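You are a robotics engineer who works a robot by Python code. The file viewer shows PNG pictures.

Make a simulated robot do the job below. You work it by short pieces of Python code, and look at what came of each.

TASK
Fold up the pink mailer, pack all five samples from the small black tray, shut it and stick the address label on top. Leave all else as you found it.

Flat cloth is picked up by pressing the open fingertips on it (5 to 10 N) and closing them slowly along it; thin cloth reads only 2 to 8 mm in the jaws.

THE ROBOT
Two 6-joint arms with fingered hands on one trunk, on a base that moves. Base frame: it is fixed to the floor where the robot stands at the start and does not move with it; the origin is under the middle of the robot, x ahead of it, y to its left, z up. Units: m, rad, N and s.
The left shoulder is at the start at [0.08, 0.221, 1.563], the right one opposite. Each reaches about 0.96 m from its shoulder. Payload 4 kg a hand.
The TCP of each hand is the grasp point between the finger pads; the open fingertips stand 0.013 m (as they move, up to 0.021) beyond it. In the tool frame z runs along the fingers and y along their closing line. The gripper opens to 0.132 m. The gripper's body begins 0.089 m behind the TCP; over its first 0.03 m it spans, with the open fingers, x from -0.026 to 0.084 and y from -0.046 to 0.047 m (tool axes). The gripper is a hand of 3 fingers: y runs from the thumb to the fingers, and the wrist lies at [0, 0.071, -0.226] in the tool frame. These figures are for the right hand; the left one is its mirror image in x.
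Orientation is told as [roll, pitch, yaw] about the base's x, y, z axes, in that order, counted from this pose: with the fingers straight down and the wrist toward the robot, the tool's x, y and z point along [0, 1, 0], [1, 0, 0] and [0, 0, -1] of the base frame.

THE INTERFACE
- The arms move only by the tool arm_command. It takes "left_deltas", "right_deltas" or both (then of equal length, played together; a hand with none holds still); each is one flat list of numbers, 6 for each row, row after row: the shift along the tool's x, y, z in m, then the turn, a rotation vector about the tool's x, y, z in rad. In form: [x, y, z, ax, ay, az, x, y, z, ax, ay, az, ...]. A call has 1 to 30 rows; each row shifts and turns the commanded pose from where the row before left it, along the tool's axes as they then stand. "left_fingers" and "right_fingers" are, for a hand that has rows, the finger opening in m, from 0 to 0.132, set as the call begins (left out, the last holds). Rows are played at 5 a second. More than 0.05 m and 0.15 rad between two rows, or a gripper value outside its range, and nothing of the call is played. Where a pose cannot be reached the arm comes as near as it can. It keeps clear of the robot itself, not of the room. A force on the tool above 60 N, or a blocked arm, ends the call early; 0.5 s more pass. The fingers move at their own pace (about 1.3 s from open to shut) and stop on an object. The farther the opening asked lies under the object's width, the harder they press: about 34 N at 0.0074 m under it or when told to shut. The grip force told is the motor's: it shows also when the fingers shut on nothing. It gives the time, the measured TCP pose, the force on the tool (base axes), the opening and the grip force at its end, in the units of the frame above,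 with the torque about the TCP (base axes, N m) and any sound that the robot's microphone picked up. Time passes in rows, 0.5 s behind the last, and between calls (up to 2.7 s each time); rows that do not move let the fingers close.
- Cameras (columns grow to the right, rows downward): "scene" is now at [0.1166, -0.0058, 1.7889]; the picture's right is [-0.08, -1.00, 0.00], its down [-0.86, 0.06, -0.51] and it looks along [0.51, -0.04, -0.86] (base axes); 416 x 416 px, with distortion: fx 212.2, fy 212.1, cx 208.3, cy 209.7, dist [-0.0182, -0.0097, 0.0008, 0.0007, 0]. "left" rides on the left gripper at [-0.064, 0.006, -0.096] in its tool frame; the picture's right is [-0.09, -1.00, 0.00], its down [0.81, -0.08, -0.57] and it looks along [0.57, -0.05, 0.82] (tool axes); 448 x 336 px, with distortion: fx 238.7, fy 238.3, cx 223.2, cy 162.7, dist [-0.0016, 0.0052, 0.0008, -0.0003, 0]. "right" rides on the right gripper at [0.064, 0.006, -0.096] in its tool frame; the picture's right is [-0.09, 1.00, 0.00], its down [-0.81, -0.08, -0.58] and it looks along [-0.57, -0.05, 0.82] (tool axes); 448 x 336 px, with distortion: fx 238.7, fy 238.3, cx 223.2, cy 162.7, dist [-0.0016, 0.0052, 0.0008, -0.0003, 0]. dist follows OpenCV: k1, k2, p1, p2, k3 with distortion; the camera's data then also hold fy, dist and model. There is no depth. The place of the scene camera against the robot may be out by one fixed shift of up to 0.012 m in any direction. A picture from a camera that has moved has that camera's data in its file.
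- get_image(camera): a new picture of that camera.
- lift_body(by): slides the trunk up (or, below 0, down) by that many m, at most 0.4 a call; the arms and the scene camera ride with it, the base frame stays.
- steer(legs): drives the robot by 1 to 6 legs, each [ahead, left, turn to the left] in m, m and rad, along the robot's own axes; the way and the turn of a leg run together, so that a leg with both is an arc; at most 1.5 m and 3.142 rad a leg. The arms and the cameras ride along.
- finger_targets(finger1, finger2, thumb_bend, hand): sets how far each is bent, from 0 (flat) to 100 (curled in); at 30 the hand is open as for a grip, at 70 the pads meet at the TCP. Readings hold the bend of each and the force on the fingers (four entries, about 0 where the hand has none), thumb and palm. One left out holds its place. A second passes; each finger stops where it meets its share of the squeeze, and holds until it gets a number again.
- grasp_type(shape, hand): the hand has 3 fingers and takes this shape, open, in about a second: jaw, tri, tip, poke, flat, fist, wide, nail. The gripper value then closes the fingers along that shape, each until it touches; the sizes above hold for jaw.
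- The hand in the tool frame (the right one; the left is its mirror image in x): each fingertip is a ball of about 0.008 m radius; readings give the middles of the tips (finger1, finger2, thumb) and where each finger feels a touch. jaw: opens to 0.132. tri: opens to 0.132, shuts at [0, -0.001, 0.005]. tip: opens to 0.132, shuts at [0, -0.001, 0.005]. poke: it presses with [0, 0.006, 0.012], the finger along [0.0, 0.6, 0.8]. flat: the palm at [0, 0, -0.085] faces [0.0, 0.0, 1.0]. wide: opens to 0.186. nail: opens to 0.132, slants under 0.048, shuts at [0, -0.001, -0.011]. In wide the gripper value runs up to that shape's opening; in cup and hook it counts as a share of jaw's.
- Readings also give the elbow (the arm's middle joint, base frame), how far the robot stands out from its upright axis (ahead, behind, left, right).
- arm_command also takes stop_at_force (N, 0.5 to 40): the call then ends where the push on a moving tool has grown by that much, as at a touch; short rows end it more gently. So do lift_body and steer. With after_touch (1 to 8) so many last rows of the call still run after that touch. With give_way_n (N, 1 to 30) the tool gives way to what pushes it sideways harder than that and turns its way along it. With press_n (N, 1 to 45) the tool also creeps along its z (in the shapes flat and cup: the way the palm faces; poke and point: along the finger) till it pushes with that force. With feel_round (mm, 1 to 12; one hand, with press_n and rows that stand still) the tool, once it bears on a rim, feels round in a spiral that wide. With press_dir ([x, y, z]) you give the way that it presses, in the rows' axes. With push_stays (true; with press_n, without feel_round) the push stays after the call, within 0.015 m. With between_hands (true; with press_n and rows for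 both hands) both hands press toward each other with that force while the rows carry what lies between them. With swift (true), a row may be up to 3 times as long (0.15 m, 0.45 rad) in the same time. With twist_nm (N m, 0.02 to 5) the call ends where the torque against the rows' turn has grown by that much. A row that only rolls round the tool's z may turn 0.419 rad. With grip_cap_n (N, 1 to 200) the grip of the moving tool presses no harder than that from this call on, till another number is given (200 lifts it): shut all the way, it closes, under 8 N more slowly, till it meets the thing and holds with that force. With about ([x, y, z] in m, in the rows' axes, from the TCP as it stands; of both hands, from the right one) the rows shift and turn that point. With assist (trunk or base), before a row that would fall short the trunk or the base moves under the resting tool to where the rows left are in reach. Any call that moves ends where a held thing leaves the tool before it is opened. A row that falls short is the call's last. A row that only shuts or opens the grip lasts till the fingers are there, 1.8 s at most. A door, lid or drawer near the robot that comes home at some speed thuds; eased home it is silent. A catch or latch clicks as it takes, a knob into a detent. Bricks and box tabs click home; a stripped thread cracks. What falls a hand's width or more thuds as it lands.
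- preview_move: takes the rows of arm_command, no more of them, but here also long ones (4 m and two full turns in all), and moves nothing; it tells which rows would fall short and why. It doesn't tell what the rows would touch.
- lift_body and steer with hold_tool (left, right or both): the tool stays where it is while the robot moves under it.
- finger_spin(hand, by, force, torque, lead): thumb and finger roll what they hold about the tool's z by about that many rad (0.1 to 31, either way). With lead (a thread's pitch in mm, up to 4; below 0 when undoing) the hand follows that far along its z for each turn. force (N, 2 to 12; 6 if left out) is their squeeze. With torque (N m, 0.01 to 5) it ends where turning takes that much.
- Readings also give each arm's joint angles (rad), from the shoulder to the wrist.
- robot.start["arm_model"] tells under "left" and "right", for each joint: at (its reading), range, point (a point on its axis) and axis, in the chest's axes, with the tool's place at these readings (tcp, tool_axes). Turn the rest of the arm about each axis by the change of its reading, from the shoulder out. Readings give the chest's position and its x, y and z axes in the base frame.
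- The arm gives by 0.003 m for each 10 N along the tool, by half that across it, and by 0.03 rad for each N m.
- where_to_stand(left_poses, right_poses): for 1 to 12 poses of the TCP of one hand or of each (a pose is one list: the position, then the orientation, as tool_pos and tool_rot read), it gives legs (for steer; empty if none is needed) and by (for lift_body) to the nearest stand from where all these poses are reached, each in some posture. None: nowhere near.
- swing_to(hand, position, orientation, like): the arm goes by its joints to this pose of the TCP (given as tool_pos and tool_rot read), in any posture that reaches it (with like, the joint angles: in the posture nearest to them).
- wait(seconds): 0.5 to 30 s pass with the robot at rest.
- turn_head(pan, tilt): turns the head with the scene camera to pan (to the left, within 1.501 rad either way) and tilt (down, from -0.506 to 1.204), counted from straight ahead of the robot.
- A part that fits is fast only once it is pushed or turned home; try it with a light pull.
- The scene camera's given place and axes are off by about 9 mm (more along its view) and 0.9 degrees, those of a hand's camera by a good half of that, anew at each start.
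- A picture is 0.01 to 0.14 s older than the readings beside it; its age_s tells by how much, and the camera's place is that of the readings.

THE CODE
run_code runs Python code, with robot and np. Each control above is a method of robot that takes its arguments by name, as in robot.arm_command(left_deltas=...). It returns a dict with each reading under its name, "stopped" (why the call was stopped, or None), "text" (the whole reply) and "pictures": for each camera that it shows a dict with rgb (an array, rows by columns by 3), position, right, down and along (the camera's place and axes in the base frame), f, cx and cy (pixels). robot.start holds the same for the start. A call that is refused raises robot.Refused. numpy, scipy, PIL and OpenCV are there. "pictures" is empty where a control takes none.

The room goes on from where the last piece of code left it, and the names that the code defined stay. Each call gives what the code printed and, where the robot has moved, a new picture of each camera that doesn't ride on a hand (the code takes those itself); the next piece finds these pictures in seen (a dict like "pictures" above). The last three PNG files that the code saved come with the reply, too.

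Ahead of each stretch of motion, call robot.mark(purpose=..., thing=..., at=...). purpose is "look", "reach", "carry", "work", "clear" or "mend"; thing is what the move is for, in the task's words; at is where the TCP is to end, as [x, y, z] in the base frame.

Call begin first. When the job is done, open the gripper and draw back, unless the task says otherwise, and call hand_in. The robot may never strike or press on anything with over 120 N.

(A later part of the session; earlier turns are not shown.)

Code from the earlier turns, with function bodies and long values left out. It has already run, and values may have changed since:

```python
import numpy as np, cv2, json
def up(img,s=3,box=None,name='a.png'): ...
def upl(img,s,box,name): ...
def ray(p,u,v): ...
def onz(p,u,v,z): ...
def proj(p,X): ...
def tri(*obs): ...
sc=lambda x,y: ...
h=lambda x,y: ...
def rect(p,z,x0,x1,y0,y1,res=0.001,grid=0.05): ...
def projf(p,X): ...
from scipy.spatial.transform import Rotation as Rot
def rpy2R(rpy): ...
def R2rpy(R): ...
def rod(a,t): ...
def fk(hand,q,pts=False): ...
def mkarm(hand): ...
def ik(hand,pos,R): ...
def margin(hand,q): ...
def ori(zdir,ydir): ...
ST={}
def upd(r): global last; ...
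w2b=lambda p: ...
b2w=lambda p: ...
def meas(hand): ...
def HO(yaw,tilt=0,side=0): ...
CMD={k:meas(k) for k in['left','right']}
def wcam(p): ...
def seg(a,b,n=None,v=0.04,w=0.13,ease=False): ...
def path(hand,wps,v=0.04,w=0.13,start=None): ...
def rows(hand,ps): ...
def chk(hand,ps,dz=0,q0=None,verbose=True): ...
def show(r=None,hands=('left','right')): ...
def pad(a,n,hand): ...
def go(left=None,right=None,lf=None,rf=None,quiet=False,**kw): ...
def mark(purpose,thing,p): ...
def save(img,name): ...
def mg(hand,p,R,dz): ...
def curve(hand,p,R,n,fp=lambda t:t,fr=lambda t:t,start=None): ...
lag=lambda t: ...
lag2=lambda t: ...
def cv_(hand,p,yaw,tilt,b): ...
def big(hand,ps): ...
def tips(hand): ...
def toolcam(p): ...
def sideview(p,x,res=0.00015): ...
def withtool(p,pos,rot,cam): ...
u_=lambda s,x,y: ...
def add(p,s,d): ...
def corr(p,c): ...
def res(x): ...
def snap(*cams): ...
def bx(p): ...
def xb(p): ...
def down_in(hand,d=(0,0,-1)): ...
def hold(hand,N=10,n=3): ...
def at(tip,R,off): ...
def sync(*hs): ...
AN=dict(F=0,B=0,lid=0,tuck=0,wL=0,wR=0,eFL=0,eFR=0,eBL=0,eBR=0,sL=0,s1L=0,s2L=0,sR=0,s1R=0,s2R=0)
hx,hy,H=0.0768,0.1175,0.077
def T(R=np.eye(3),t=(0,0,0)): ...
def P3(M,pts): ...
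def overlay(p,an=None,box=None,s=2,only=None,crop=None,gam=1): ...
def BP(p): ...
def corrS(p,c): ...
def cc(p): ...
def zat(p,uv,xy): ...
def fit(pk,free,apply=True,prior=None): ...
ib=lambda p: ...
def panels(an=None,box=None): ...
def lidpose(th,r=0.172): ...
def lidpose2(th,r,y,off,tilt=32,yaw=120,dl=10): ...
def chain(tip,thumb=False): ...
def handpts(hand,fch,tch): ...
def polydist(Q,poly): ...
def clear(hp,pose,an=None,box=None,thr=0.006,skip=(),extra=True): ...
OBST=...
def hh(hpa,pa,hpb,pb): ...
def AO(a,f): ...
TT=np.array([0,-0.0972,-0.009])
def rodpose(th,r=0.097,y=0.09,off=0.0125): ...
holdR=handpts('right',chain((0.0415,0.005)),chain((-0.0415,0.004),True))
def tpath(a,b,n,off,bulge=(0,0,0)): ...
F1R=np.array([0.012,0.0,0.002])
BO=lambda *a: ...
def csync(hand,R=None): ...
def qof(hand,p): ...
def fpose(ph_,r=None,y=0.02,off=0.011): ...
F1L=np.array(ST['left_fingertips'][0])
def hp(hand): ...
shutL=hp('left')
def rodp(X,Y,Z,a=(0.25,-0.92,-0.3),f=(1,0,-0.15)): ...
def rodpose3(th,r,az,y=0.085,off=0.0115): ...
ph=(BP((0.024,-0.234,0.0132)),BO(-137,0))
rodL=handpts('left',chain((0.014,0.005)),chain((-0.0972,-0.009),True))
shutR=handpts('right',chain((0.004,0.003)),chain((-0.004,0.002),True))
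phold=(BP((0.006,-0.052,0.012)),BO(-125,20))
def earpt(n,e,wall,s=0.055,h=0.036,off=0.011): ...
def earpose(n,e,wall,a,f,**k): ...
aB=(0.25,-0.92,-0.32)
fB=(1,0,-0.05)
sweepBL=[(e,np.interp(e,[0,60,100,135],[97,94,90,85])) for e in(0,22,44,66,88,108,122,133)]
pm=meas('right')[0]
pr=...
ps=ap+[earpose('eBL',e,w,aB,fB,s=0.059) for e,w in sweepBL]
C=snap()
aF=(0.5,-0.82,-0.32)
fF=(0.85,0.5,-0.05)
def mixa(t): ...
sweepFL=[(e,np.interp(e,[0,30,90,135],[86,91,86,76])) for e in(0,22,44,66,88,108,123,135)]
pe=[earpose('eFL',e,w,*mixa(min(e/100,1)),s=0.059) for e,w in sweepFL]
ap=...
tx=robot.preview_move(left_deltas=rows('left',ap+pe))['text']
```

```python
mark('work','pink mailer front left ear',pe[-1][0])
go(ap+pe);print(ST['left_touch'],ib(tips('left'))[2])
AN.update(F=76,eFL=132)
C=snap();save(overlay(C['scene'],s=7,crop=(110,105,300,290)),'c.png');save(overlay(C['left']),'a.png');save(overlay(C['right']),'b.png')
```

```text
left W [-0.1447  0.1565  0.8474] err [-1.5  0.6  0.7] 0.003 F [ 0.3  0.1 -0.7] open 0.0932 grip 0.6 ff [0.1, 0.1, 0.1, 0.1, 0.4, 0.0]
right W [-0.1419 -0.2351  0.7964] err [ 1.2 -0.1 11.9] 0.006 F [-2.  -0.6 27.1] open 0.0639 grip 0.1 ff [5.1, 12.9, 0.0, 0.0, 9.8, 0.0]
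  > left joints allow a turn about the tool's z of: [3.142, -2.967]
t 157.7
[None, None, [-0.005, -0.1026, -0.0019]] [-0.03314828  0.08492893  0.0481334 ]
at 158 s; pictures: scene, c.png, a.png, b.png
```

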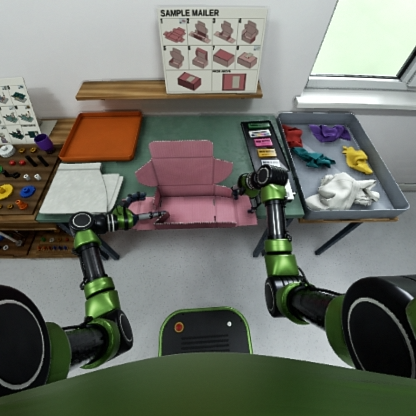

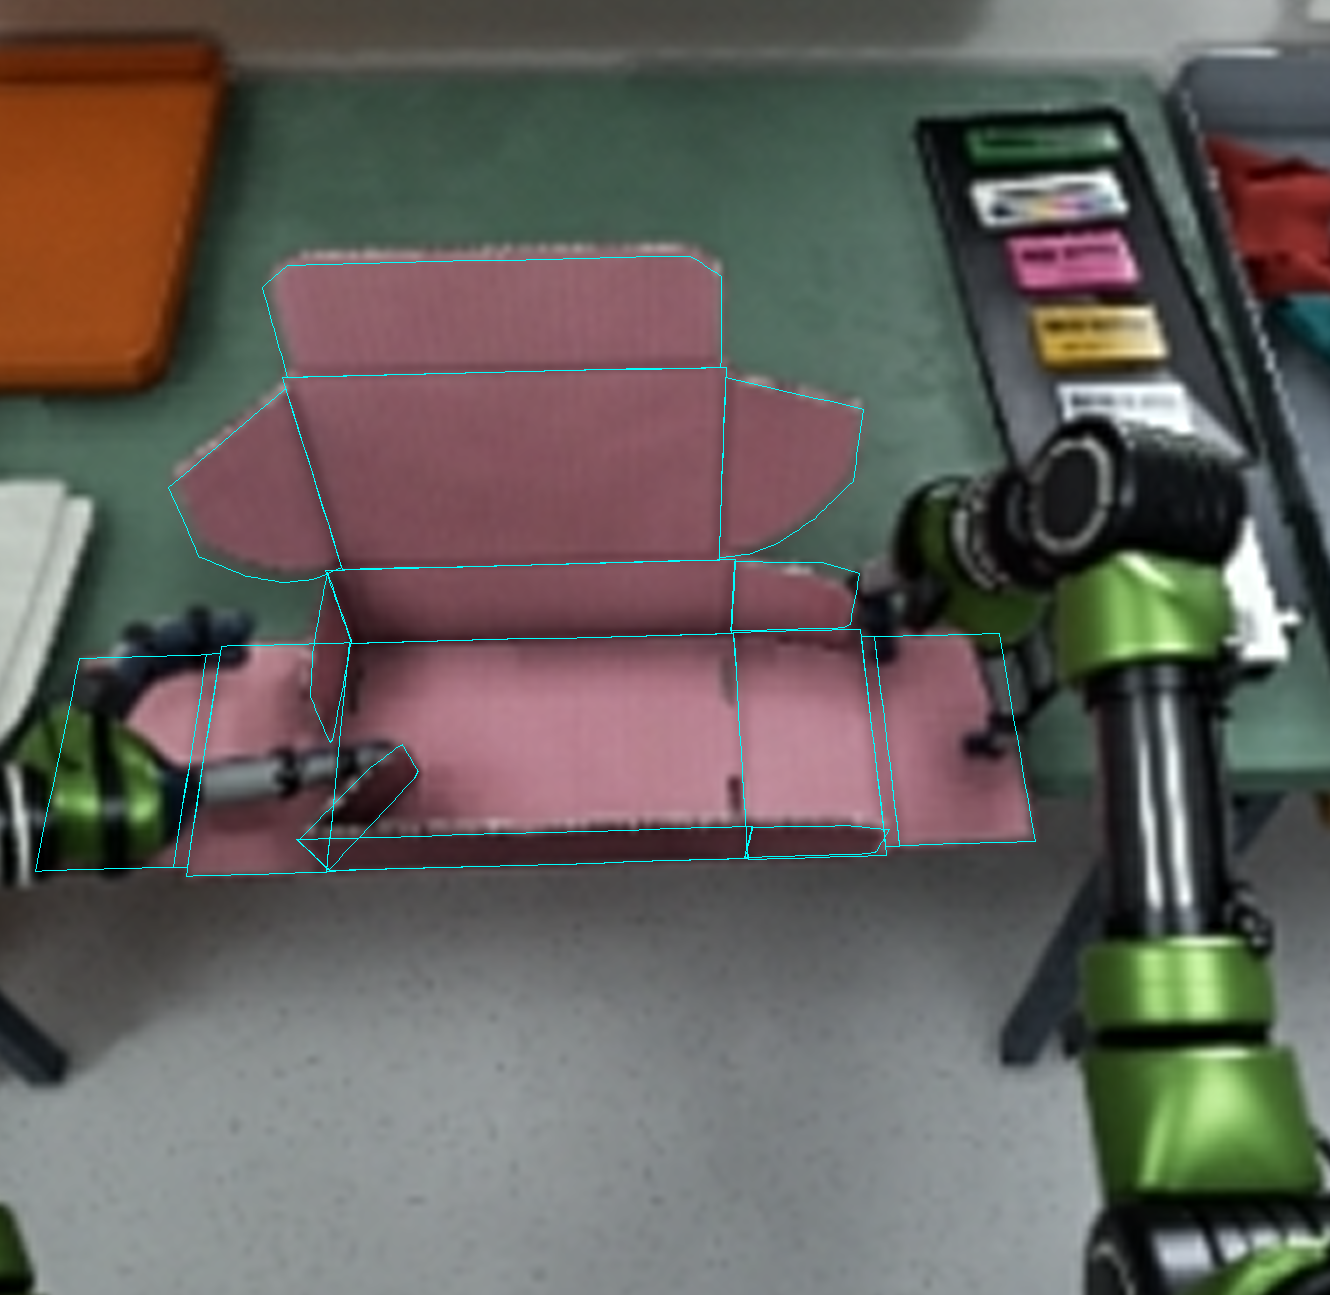

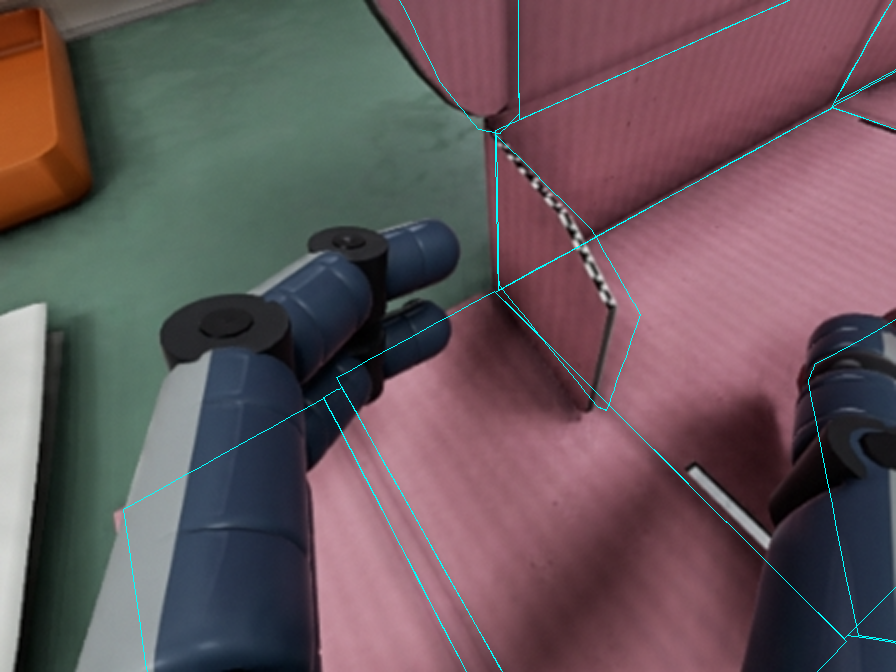

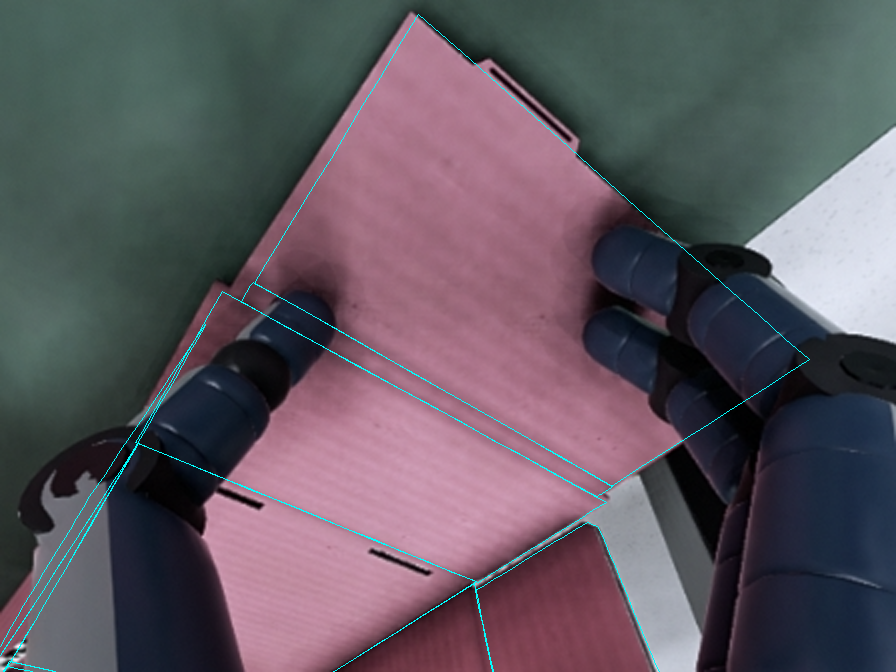

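```python
import inspect
names=['upd','meas','tips','sync','csync','HO','BO','AO','ori','at','path','tpath','rows','big','chk','mg','qof','go','hold','down_in','show','snap','mark','BP','ib','panels','P3','overlay','fit','handpts','chain','hp','clear','hh','rodp','earpt','earpose','mixa','onz','projf','rect','u_','up','upl','save','sideview']
print(aB,fB,aF,fF,F1L,F1R,OBST)
S=snap()
save(overlay(S['scene'],s=7,crop=(110,105,300,290)),'a.png') if False else None
```

```text
(0.25, -0.92, -0.32) (1, 0, -0.05) (0.5, -0.82, -0.32) (0.85, 0.5, -0.05) [-0.0114 -0.0047  0.0003] [0.012 0.    0.002] [('table', (-0.19, -0.5, 0.74), (0.47, 0.6, 0.78)), ('shirt', (-0.16, 0.293, 0.78), (0.13, 0.6, 0.805)), ('otray', (0.135, 0.252, 0.78), (0.47, 0.6, 0.805)), ('disp', (-0.13, -0.46, 0.78), (-0.005, -0.32, 0.85)), ('tray', (0.03, -0.48, 0.78), (0.4, -0.295, 0.795))]
at 158 s; pictures: none, as the robot has not moved
```

```python
save(overlay(S['scene'],s=5,crop=(100,95,310,300)),'a.png')
save(overlay(S['left'],s=2),'b.png')
up(S['scene']['rgb'],2,name='c.png')
show()
```

```text
left W [-0.1447  0.1565  0.8474] err [-1.5  0.6  0.7] 0.003 F [ 0.3  0.1 -0.7] open 0.0932 grip 0.6 ff [0.1, 0.1, 0.1, 0.1, 0.4, 0.0]
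right W [-0.1419 -0.2351  0.7964] err [ 1.2 -0.1 11.9] 0.006 F [-2.  -0.6 27.1] open 0.0639 grip 0.1 ff [5.1, 12.9, 0.0, 0.0, 9.8, 0.0]
  > left joints allow a turn about the tool's z of: [3.142, -2.967]
t 157.7
at 158 s; pictures: a.png, b.png, c.png
```

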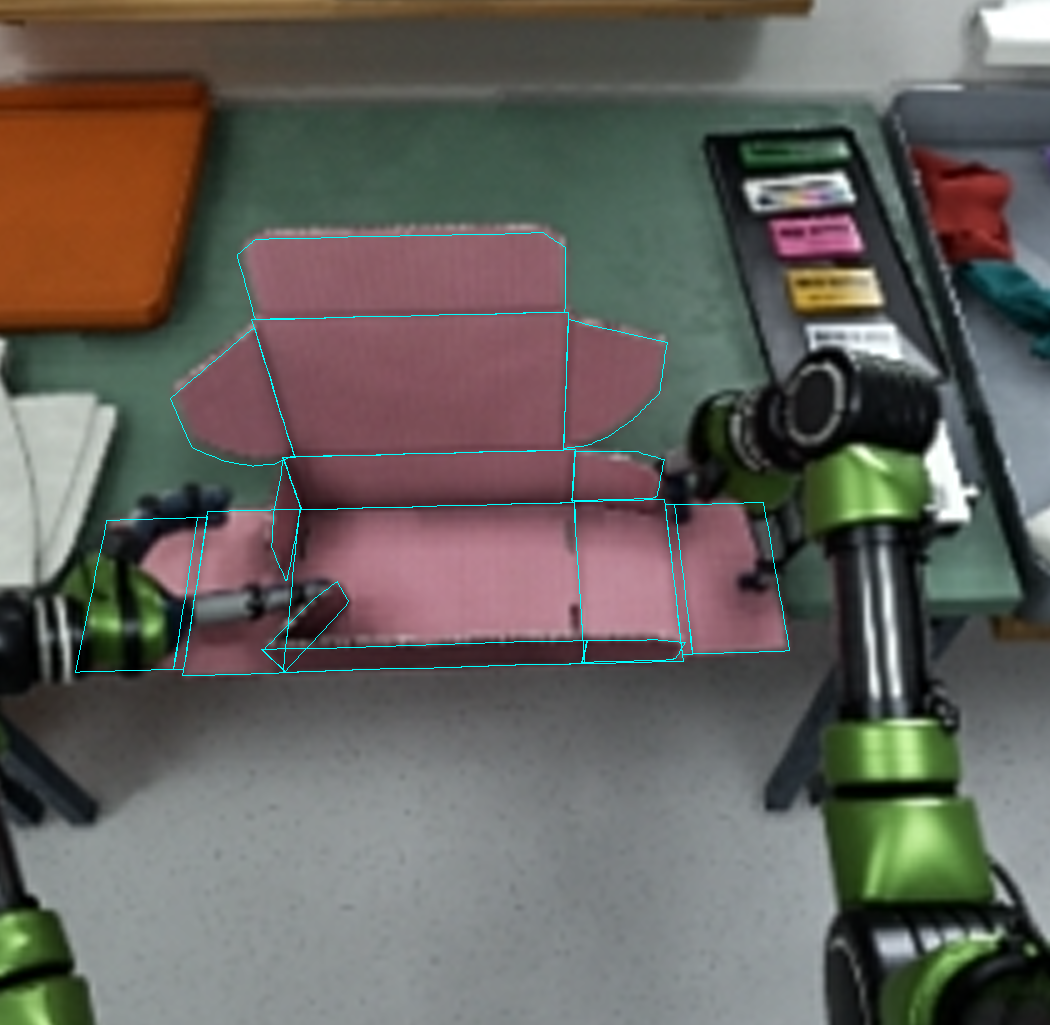

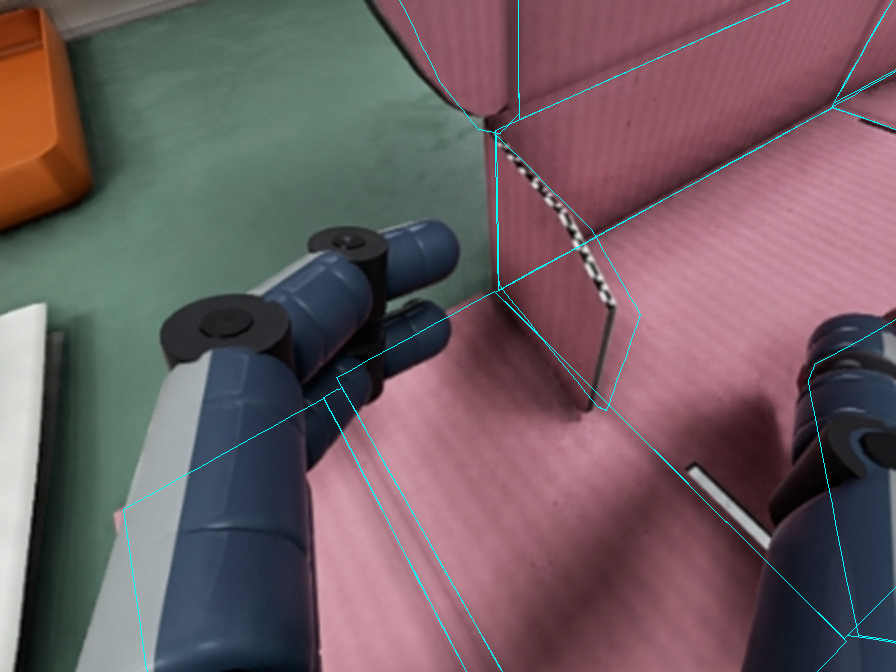

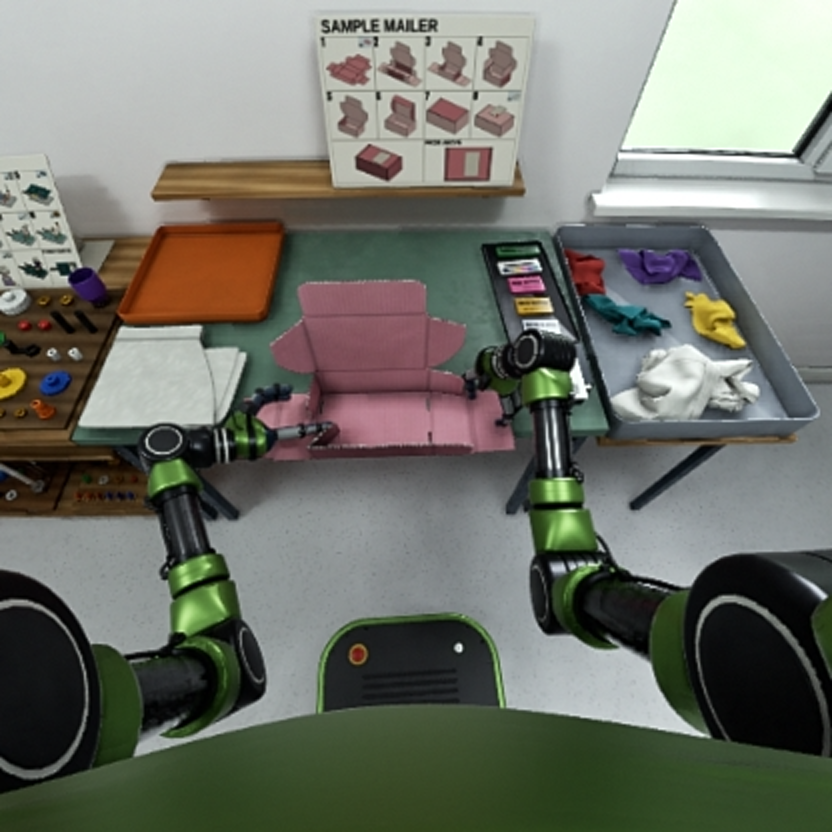

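```python
AN.update(eBL=80,lid=0,B=91)
print(ib(meas('left')[0]).round(3), ST['left_fingertips'], ST['right_fingertips'])
print(shutL[0][[14,29,44]].round(4), rodL[0][[14,29,44]].round(4))
def lowz(hpp,R):
    P=hpp[0][:,:3]@R.T; return (P[:,2]-hpp[0][:,3]).min()
for yaw,tilt in((132,27),(120,20),(140,25),(132,15),(120,30)):
  for X,Y in((0.003,0.05),(0.01,0.055),(0.01,0.04)):
    R=BO(yaw,tilt);p=BP((X,Y,-lowz(shutL,R)))
    print(yaw,tilt,X,Y,mg('left',p,R,0),clear(shutL,(p,R),dict(eFL=88,F=82),thr=0.025,skip=('base',),extra=False))
```

```text
[0.02  0.158 0.065] [[-0.0117, 0.0134, 0.0046], [0.0122, 0.0142, 0.0053], [-0.0003, -0.0917, -0.0053]] [[0.0121, 0.0401, 0.0055], [-0.0122, 0.0397, 0.0058], [0.0003, -0.0408, 0.0042]]
[[-0.012  -0.0047  0.0003  0.008 ]
 [ 0.012  -0.0047  0.0003  0.008 ]
 [ 0.      0.0058 -0.0021  0.008 ]] [[-0.012   0.014   0.005   0.008 ]
 [ 0.012   0.014   0.005   0.008 ]
 [ 0.     -0.0972 -0.009   0.008 ]]
132 27 0.003 0.05  0.79( 2.1) ['F/palm 24', 'eFL/palm -1', 'eBL/cam 14', 'wL/cam 13']
132 27 0.01 0.055  0.81( 2.1) ['eFL/palm -5', 'eBL/cam 15', 'wL/cam 5', 'sL/f1p 23']
132 27 0.01 0.04  0.81( 2.1) ['eFL/palm 7', 'eBL/cam 11', 'wL/cam 12']
120 20 0.003 0.05  0.73( 2.0) ['eFL/f1p 5', 'eBL/cam 15', 'lid/cam 18', 'wL/cam 1']
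120 20 0.01 0.055  0.73( 2.0) ['eFL/f1p 2', 'B/cam 23', 'eBL/f1p 14', 'lid/cam 14', 'wL/cam -8']
120 20 0.01 0.04  0.75( 2.0) ['eFL/palm 15', 'B/cam 22', 'eBL/cam 16', 'lid/cam 9', 'wL/cam 1']
140 25 0.003 0.05  0.74( 2.3) ['F/palm 21', 'eFL/palm 7', 'eBL/cam 19', 'wL/cam 22']
140 25 0.01 0.055  0.76( 2.2) ['eFL/palm 3', 'eBL/cam 18', 'wL/cam 14']
140 25 0.01 0.04  0.73( 2.3) ['eFL/palm 15', 'eBL/cam 15', 'wL/cam 20']
132 15 0.003 0.05  0.72( 2.3) ['eFL/f1p 14', 'eBL/cam 19', 'wL/cam 9']
132 15 0.01 0.055  0.73( 2.3) ['eFL/f1p 10', 'eBL/cam 18', 'lid/cam 22', 'wL/cam 0']
132 15 0.01 0.04  0.70( 2.3) ['eFL/f1p 25', 'eBL/cam 20', 'lid/cam 18', 'wL/cam 9']
120 30 0.003 0.05  0.78( 1.9) ['eFL/palm -10', 'eBL/cam 10', 'wL/cam 0', 'sL/f1p 21']
120 30 0.01 0.055  0.77( 1.9) ['eFL/palm -9', 'eBL/f1p 10', 'wL/cam -8', 'sL/f1p 19']
120 30 0.01 0.04  0.80( 1.9) ['eFL/palm -3', 'B/cam 25', 'eBL/cam 8', 'lid/cam 21', 'wL/cam -0']
at 158 s; pictures: none, as the robot has not moved
```

```python
def mind(hpp,pose,an=None,skip=(),extra=False):
    c=clear(hpp,pose,an,thr=0.06,skip=skip,extra=extra)
    return min([int(s.split()[-1]) for s in c] or[60])
res=[]
for yaw in(125,132,140,148):
  for tilt in(8,12,16,20):
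    for X in(0,0.005,0.01):
      for Y in(0.035,0.042,0.05):
        R=BO(yaw,tilt);p=BP((X,Y,-lowz(shutL,R)))
        res.append((min(mind(shutL,(p,R),dict(eFL=e,F=f),skip=('base',)) for e,f in((88,82),(92,90))),yaw,tilt,X,Y))
res.sort(reverse=True);print(res[:15])
Rh=BO(138,13);pH=BP((0.004,0.04,-lowz(shutL,Rh)));print(ib(pH))
cur=CMD['left']
w1=at(BP((-0.036,0.150,0.085)),cur[1],TT)
Rm=Rot.from_matrix(cur[1]).as_matrix()@Rot.from_rotvec(Rot.from_matrix(cur[1].T@Rh).as_rotvec()*0.55).as_matrix()
w2=(BP((-0.015,0.17,0.155)),Rm)
w3=(BP((0.002,0.05,0.135)),Rh)
w4=(pH+[0,0,0.015],Rh)
ps=path('left',[w1,w2,w3,w4],v=0.03,w=0.12)
print(len(ps),np.degrees(Rot.from_matrix(cur[1].T@Rh).magnitude()))
for i,p in enumerate(ps):
    print(i,ib(p[0]).round(3),'rod',clear(rodL,p,dict(eFL=88,F=82),thr=0.02),'shut',clear(shutL,p,dict(eFL=88,F=82),thr=0.02))
chk('left',ps)
```

```text
[(26, 148, 8, 0, 0.035), (25, 148, 12, 0.005, 0.035), (25, 148, 8, 0.005, 0.035), (25, 148, 8, 0, 0.042), (25, 140, 12, 0, 0.035), (24, 148, 12, 0.01, 0.035), (23, 148, 16, 0.005, 0.035), (23, 148, 12, 0.005, 0.042), (23, 148, 12, 0, 0.042), (23, 148, 12, 0, 0.035), (23, 140, 8, 0, 0.035), (22, 148, 16, 0.01, 0.035), (22, 148, 16, 0.005, 0.042), (22, 140, 16, 0.005, 0.035), (21, 148, 20, 0.01, 0.035)]
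[0.004      0.04       0.00725854]
23 106.5230260187461
0 [0.022 0.18  0.077] rod ['eFL/thd -8'] shut []
1 [0.023 0.203 0.09 ] rod ['eFL/thd -0'] shut []
2 [0.023 0.226 0.102] rod [] shut []
3 [0.019 0.219 0.108] rod ['eFL/thd 20'] shut []
4 [0.015 0.213 0.114] rod [] shut []
5 [0.01  0.207 0.12 ] rod [] shut []
6 [0.006 0.201 0.126] rod [] shut []
7 [0.002 0.195 0.132] rod [] shut []
8 [-0.002  0.189  0.137] rod [] shut []
9 [-0.007  0.182  0.143] rod [] shut []
10 [-0.011  0.176  0.149] rod [] shut []
11 [-0.015  0.17   0.155] rod [] shut []
12 [-0.013  0.153  0.152] rod [] shut []
13 [-0.01   0.136  0.149] rod [] shut []
14 [-0.008  0.119  0.146] rod [] shut []
15 [-0.005  0.101  0.144] rod [] shut []
16 [-0.003  0.084  0.141] rod ['lid/thd 16'] shut []
17 [-0.     0.067  0.138] rod ['lid/thd 5'] shut []
18 [0.002 0.05  0.135] rod ['lid/thd -5'] shut []
19 [0.003 0.048 0.107] rod ['lid/thd -5', 'wL/cam 13'] shut ['wL/cam 13']
20 [0.003 0.045 0.079] rod ['lid/thd -5', 'wL/cam 15'] shut ['wL/cam 15']
21 [0.003 0.042 0.05 ] rod ['B/thd -3', 'lid/thd -5', 'wL/cam 16'] shut ['wL/cam 16']
22 [0.004 0.04  0.022] rod ['base/f1d 6', 'B/thd -5', 'lid/thm 9', 'wL/cam 17', 'table/f1d 9'] shut ['base/thd 15', 'wL/cam 17', 'table/thd 17']
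left n 23 min margin 0.14 at 2 max step 0.17 q end [-0.14  0.05  0.    1.83  0.55 -1.12  2.47]
at 158 s; pictures: none, as the robot has not moved
```

```python
mark('work','front-left ear of the pink mailer',meas('left')[0])
upd(robot.wait(seconds=8))
p1=path('left',[w1,((w1[0]*0.75+w2[0]*0.25),ps[4][1])],v=0.03,w=0.12)
print(len(p1),'fall short' in robot.preview_move(left_deltas=rows('left',p1))['text'])
mark('clear','front-left ear of the pink mailer',p1[-1][0])
go(left=p1)
S=snap()
AN.update(eFL=88,F=82)
save(overlay(S['scene'],s=5,crop=(100,95,310,300)),'a.png')
save(overlay(S['left'],s=2),'b.png')
```

```text
5 False
left W [-0.1527  0.2112  0.8993] err [-1.9  0.7  1.3] 0.004 F [ 0.2 -0.8  0.1] open 0.0841 grip 0.1 ff [0.0, 0.1, 0.0, 0.1, 0.1, 0.0]
right W [-0.1418 -0.2353  0.7963] err [ 1.2 -0.3 11.8] 0.005 F [-3.7 -1.8 26.8] open 0.0641 grip 0.0 ff [8.2, 11.6, 0.0, 0.1, 9.4, 0.0]
  > left joints allow a turn about the tool's z of: [3.316, -2.443]
t 167.2
at 167 s; pictures: scene, a.png, b.png
```

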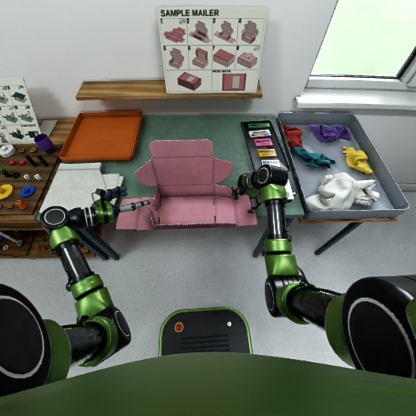

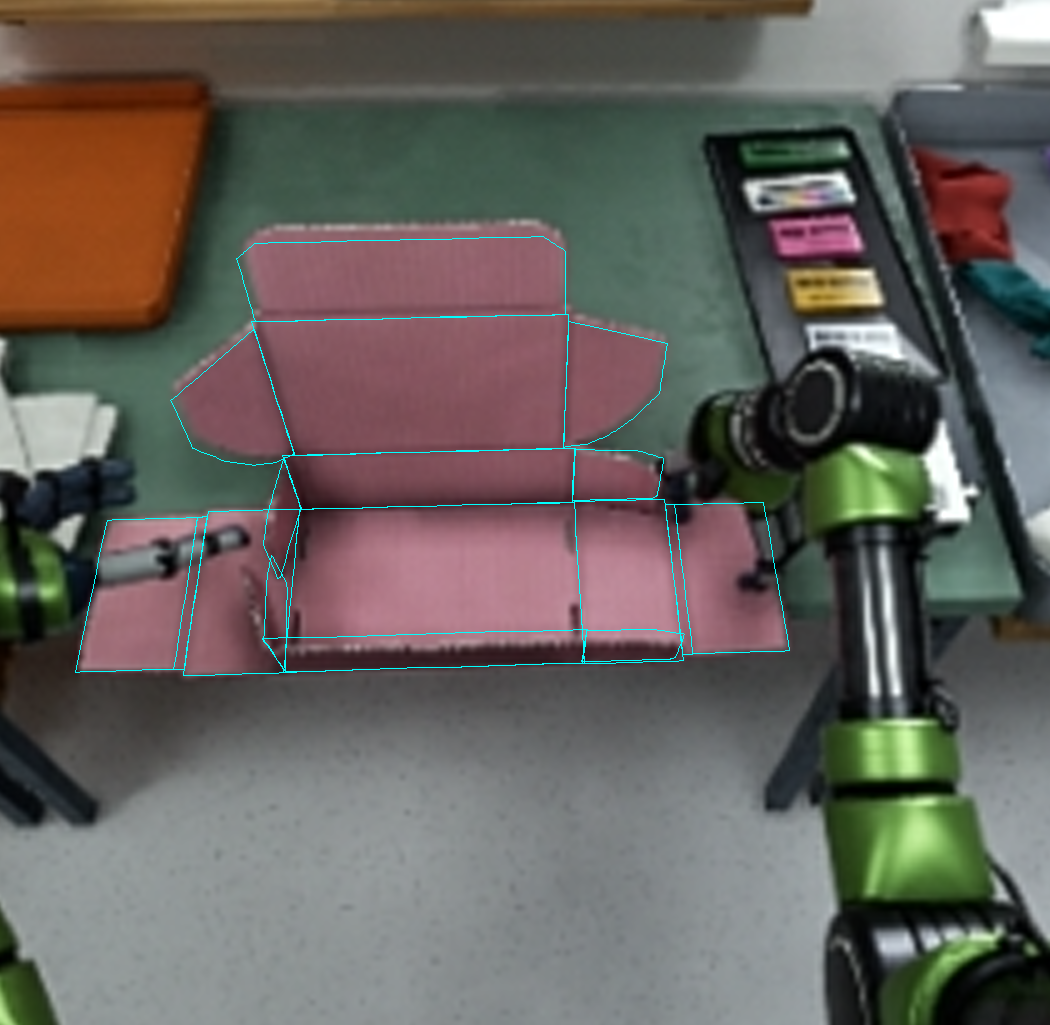

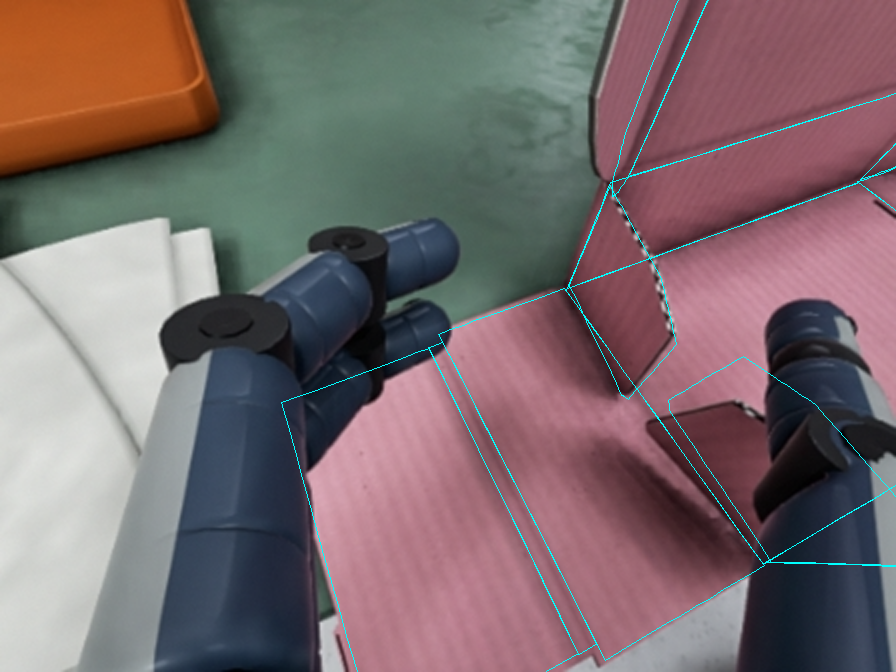

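```python
pl=S['left'];sc=S['scene']
upl(pl['rgb'],6,(290,150,448,300),'a.png')
upl(sc['rgb'],12,(135,185,205,240),'b.png')
upl(sc['rgb'],12,(195,180,265,235),'c.png')
```

```text
at 167 s; pictures: a.png, b.png, c.png
```

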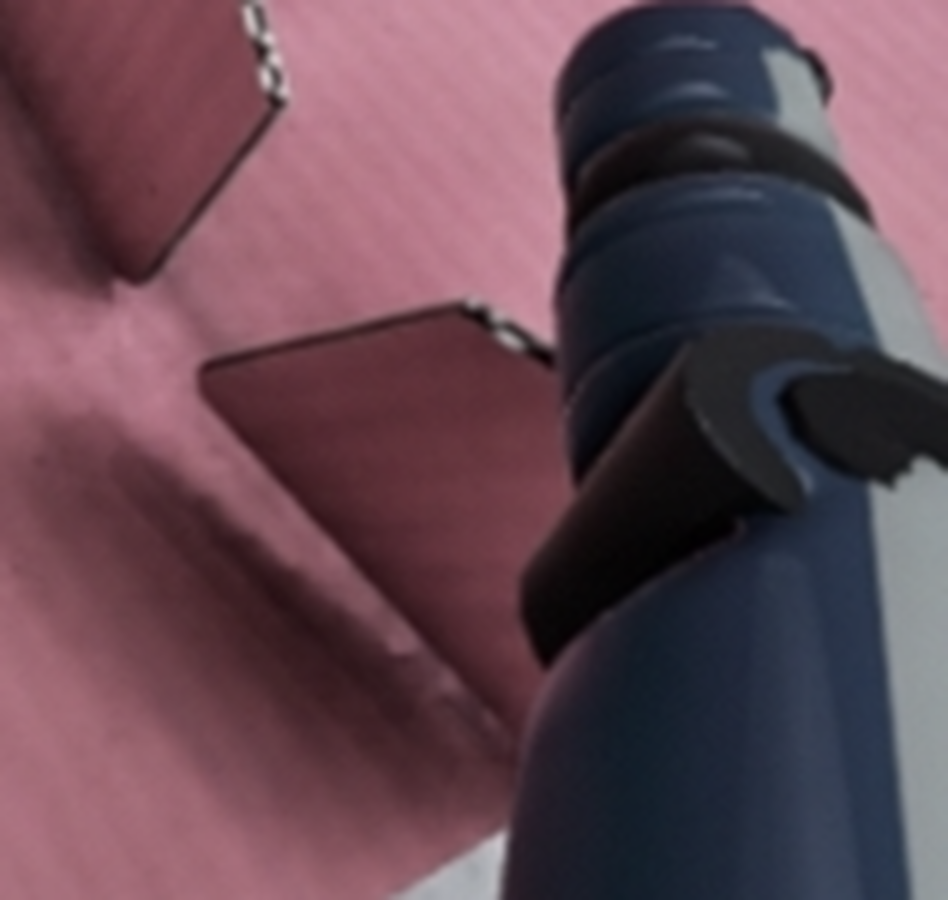

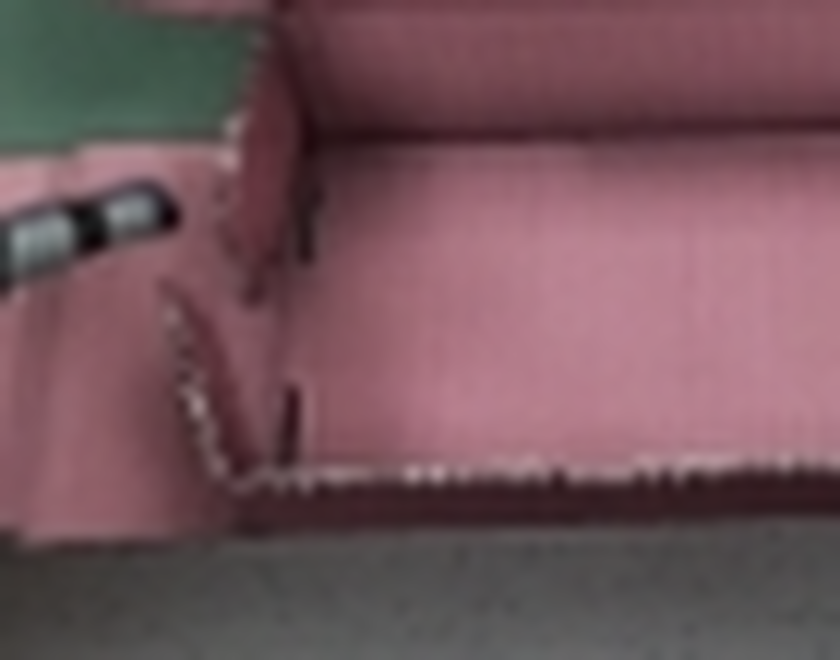

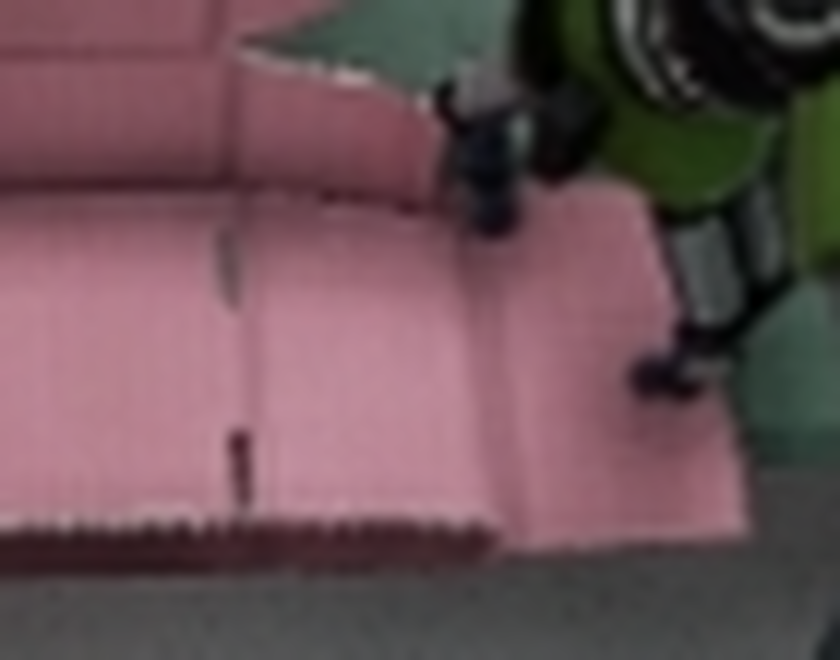

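```python
print(panels()['eFL'][1], panels()['eBR'][1])
fit([(pl,6,'eFL',(0.073,0.005),(205,375),(290,150)),(pl,6,'eFL',(0.073,0.060),(468,308),(290,150)),
     (pl,6,'eBL',(0.073,-0.005),(140,280),(290,150)),(pl,6,'eBL',(0.073,-0.060),(278,100),(290,150)),
     (sc,12,'F',(H,-0.116),(232,482),(135,185)),(sc,12,'eFL',(0.073,0.060),(172,312),(135,185)),
     (sc,12,'eFR',(0.05,-0.072),(415,522),(195,180)),(sc,12,'F',(H,0.116),(245,520),(195,180)),
     (sc,12,'eBR',(0.073,0.060),(440,108),(195,180)),(sc,12,'eBR',(0.073,0.005),(435,212),(195,180)),(sc,12,'B',(H,-0.116),(240,48),(195,180))],['F','eFL','eBL','eBR','B'])
save(overlay(S['scene'],s=7,crop=(110,125,280,250)),'a.png')
save(overlay(S['left'],s=2),'b.png')
save(overlay(S['right'],s=2),'c.png')
```

```text
[[0.    0.003]
 [0.069 0.003]
 [0.073 0.007]
 [0.073 0.06 ]
 [0.05  0.072]
 [0.    0.075]] [[0.    0.003]
 [0.069 0.003]
 [0.073 0.007]
 [0.073 0.06 ]
 [0.05  0.072]
 [0.    0.075]]
{'F': 74.0, 'eFL': 71.6, 'eBL': 79.1, 'eBR': 13.4, 'B': 87.8} res [-1.5 -1.   0.3 -0.   0.2  1.9  0.  -0.5 -2.   0.5 -1.4 -2.7  1.6  0.1
  2.2  0.4  0.9  0.3  0.1 -0.2  0.  -0.2]
at 167 s; pictures: a.png, b.png, c.png
```

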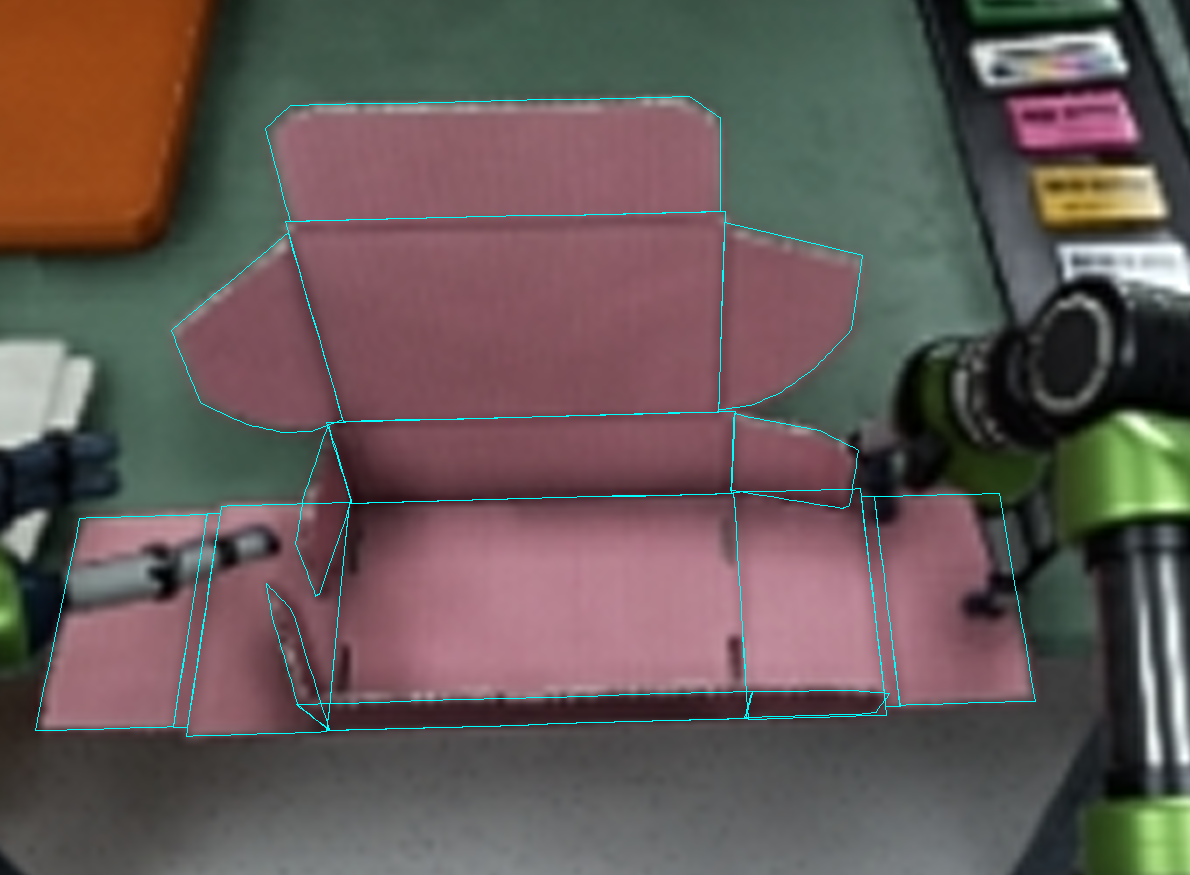

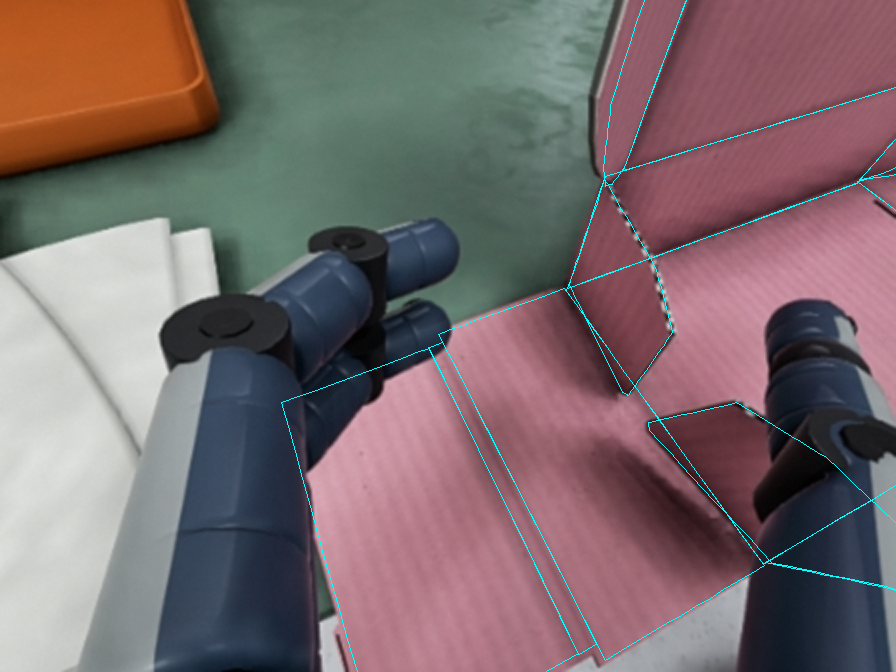

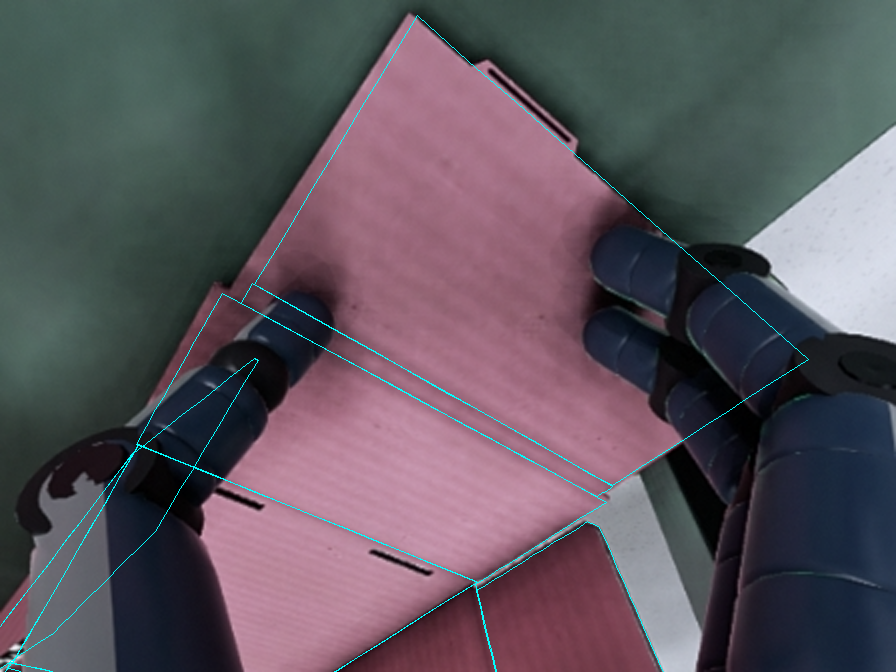

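```python
from scipy.interpolate import PchipInterpolator, CubicSpline
from scipy.spatial.transform import Slerp
def spl(hand,wps,v=0.035,w=0.13,start=None,off=(0,0,0),n=None,ease=0.35):
    """smooth path through waypoints (tool poses); the point 'off' of the tool is splined"""
    a=start or CMD[hand];off=np.array(off,float)
    K=[a]+[(np.array(p,float),R) for p,R in wps]
    P=np.array([p+R@off for p,R in K]);Rs=Rot.from_matrix([R for p,R in K])
    d=[max(np.linalg.norm(P[i+1]-P[i])/v,np.linalg.norm(K[i+1][0]-K[i][0])/v,(Rs[i].inv()*Rs[i+1]).magnitude()/w,0.3) for i in range(len(K)-1)]
    s=np.r_[0,np.cumsum(d)];f=PchipInterpolator(s,P);g=Slerp(s,Rs)
    N=n or int(np.ceil(s[-1]*(1+ease*0.5)))
    while True:
        u=np.arange(1,N+1)/N;u=(1-ease)*u+ease*(3*u**2-2*u**3);t=np.clip(u*s[-1],0,s[-1])
        out=[at(f(x),g(x).as_matrix(),off) for x in t]
        Q=[a]+out
        if n or all(np.linalg.norm(Q[i+1][0]-Q[i][0])<0.048 and Rot.from_matrix(Q[i][1].T@Q[i+1][1]).magnitude()<0.147 for i in range(N)):return out
        N+=1
def pv(**k):
    o={}
    for h,ps in k.items():
        t=robot.preview_move(**{h+'_deltas':rows(h,ps[:30])})['text'];o[h]='ok' if 'fall short' not in t else t[:600]
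    return o
def slerp(Ra,Rb,t):return Ra@Rot.from_rotvec(Rot.from_matrix(Ra.T@Rb).as_rotvec()*t).as_matrix()
def rep(hand,hpp,ps,an=None,thr=0.015,skip=(),extra=True):
    for i,p in enumerate(ps):
        c=clear(hpp,p,an,thr=thr,skip=skip,extra=extra)
        if c:print(i,ib(p[0]).round(3),c)
    chk(hand,ps)
Rh=BO(140,13);pH=BP((0.004,0.042,-lowz(shutL,Rh)))
c=CMD['left']
pL=spl('left',[(BP((-0.012,0.16,0.142)),slerp(c[1],Rh,0.5)),(BP((-0.002,0.06,0.11)),slerp(c[1],Rh,0.97)),(pH+[0,0,0.045],Rh),(pH+[0,0,0.005],Rh)])
print(len(pL));rep('left',shutL,pL,thr=0.02);rep('left',rodL,pL[:8],thr=0.02);print(pv(left=pL))
```

```text
18
17 [0.004 0.042 0.012] ['base/thd 5', 'table/thd 7']
left n 18 min margin 0.25 at 0 max step 0.18 q end [-0.14  0.04  0.    1.81  0.53 -1.08  2.49]
left n 8 min margin 0.25 at 0 max step 0.18 q end [ 0.25 -0.06  0.    2.17  0.99 -1.46  1.57]
{'left': 'ok'}
at 167 s; pictures: scene
```

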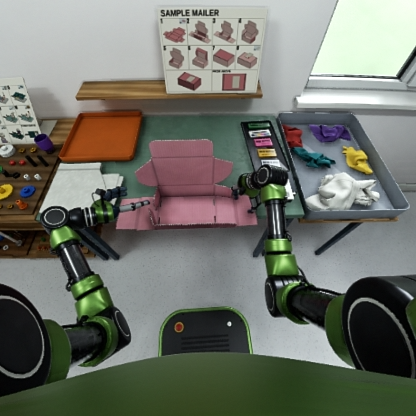

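```python
mark('reach','floor of the pink mailer (hold it down)',pH)
go(left=pL,lf=0.0)
print(ST['left_fingertips'])
if not last.get('stopped'):
    hold('left',18,n=4)
print(ST['left_fingertips'])
S=snap()
save(overlay(S['scene'],s=5,crop=(100,95,310,300)),'a.png')
save(overlay(S['left'],s=2),'b.png')
```

```text
left W [-0.1637  0.0407  0.798 ] err [-2.  -0.1  3.2] 0.007 F [-1.4  0.5  4.8] open 0.0081 grip 0.0 ff [2.5, 2.2, 0.0, 0.1, 0.0, 0.0]
right W [-0.1418 -0.2354  0.7965] err [ 1.3 -0.4 12. ] 0.008 F [-0.5 -0.7 26.9] open 0.0635 grip 0.1 ff [10.4, 11.5, 0.0, 0.0, 7.2, 0.0]
  > left joints allow a turn about the tool's z of: [1.571, -0.349]
t 171.4
[[-0.0115, 0.0028, 0.0057], [0.0119, 0.0039, 0.0049], [0.0007, -0.0223, 0.0053]]
left W [-0.1627  0.0382  0.7947] err [-1.  -2.6 -0.1] 0.018 F [ 4.4 -3.7 13.1] open 0.0002 grip 34.1 ff [0.1, 0.0, 0.0, 0.1, 27.1, 0.0]
right W [-0.1418 -0.2354  0.7965] err [ 1.3 -0.4 12. ] 0.003 F [-3.2  2.  30.2] open 0.0643 grip 0.0 ff [9.7, 10.9, 0.0, 0.0, 10.6, 0.1]
  > left joints allow a turn about the tool's z of: [1.571, -0.349]
t 172.8
[[-0.0127, -0.0024, 0.0025], [0.0123, -0.0018, 0.0033], [-0.0006, -0.0056, 0.0017]]
at 173 s; pictures: scene, a.png, b.png
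```

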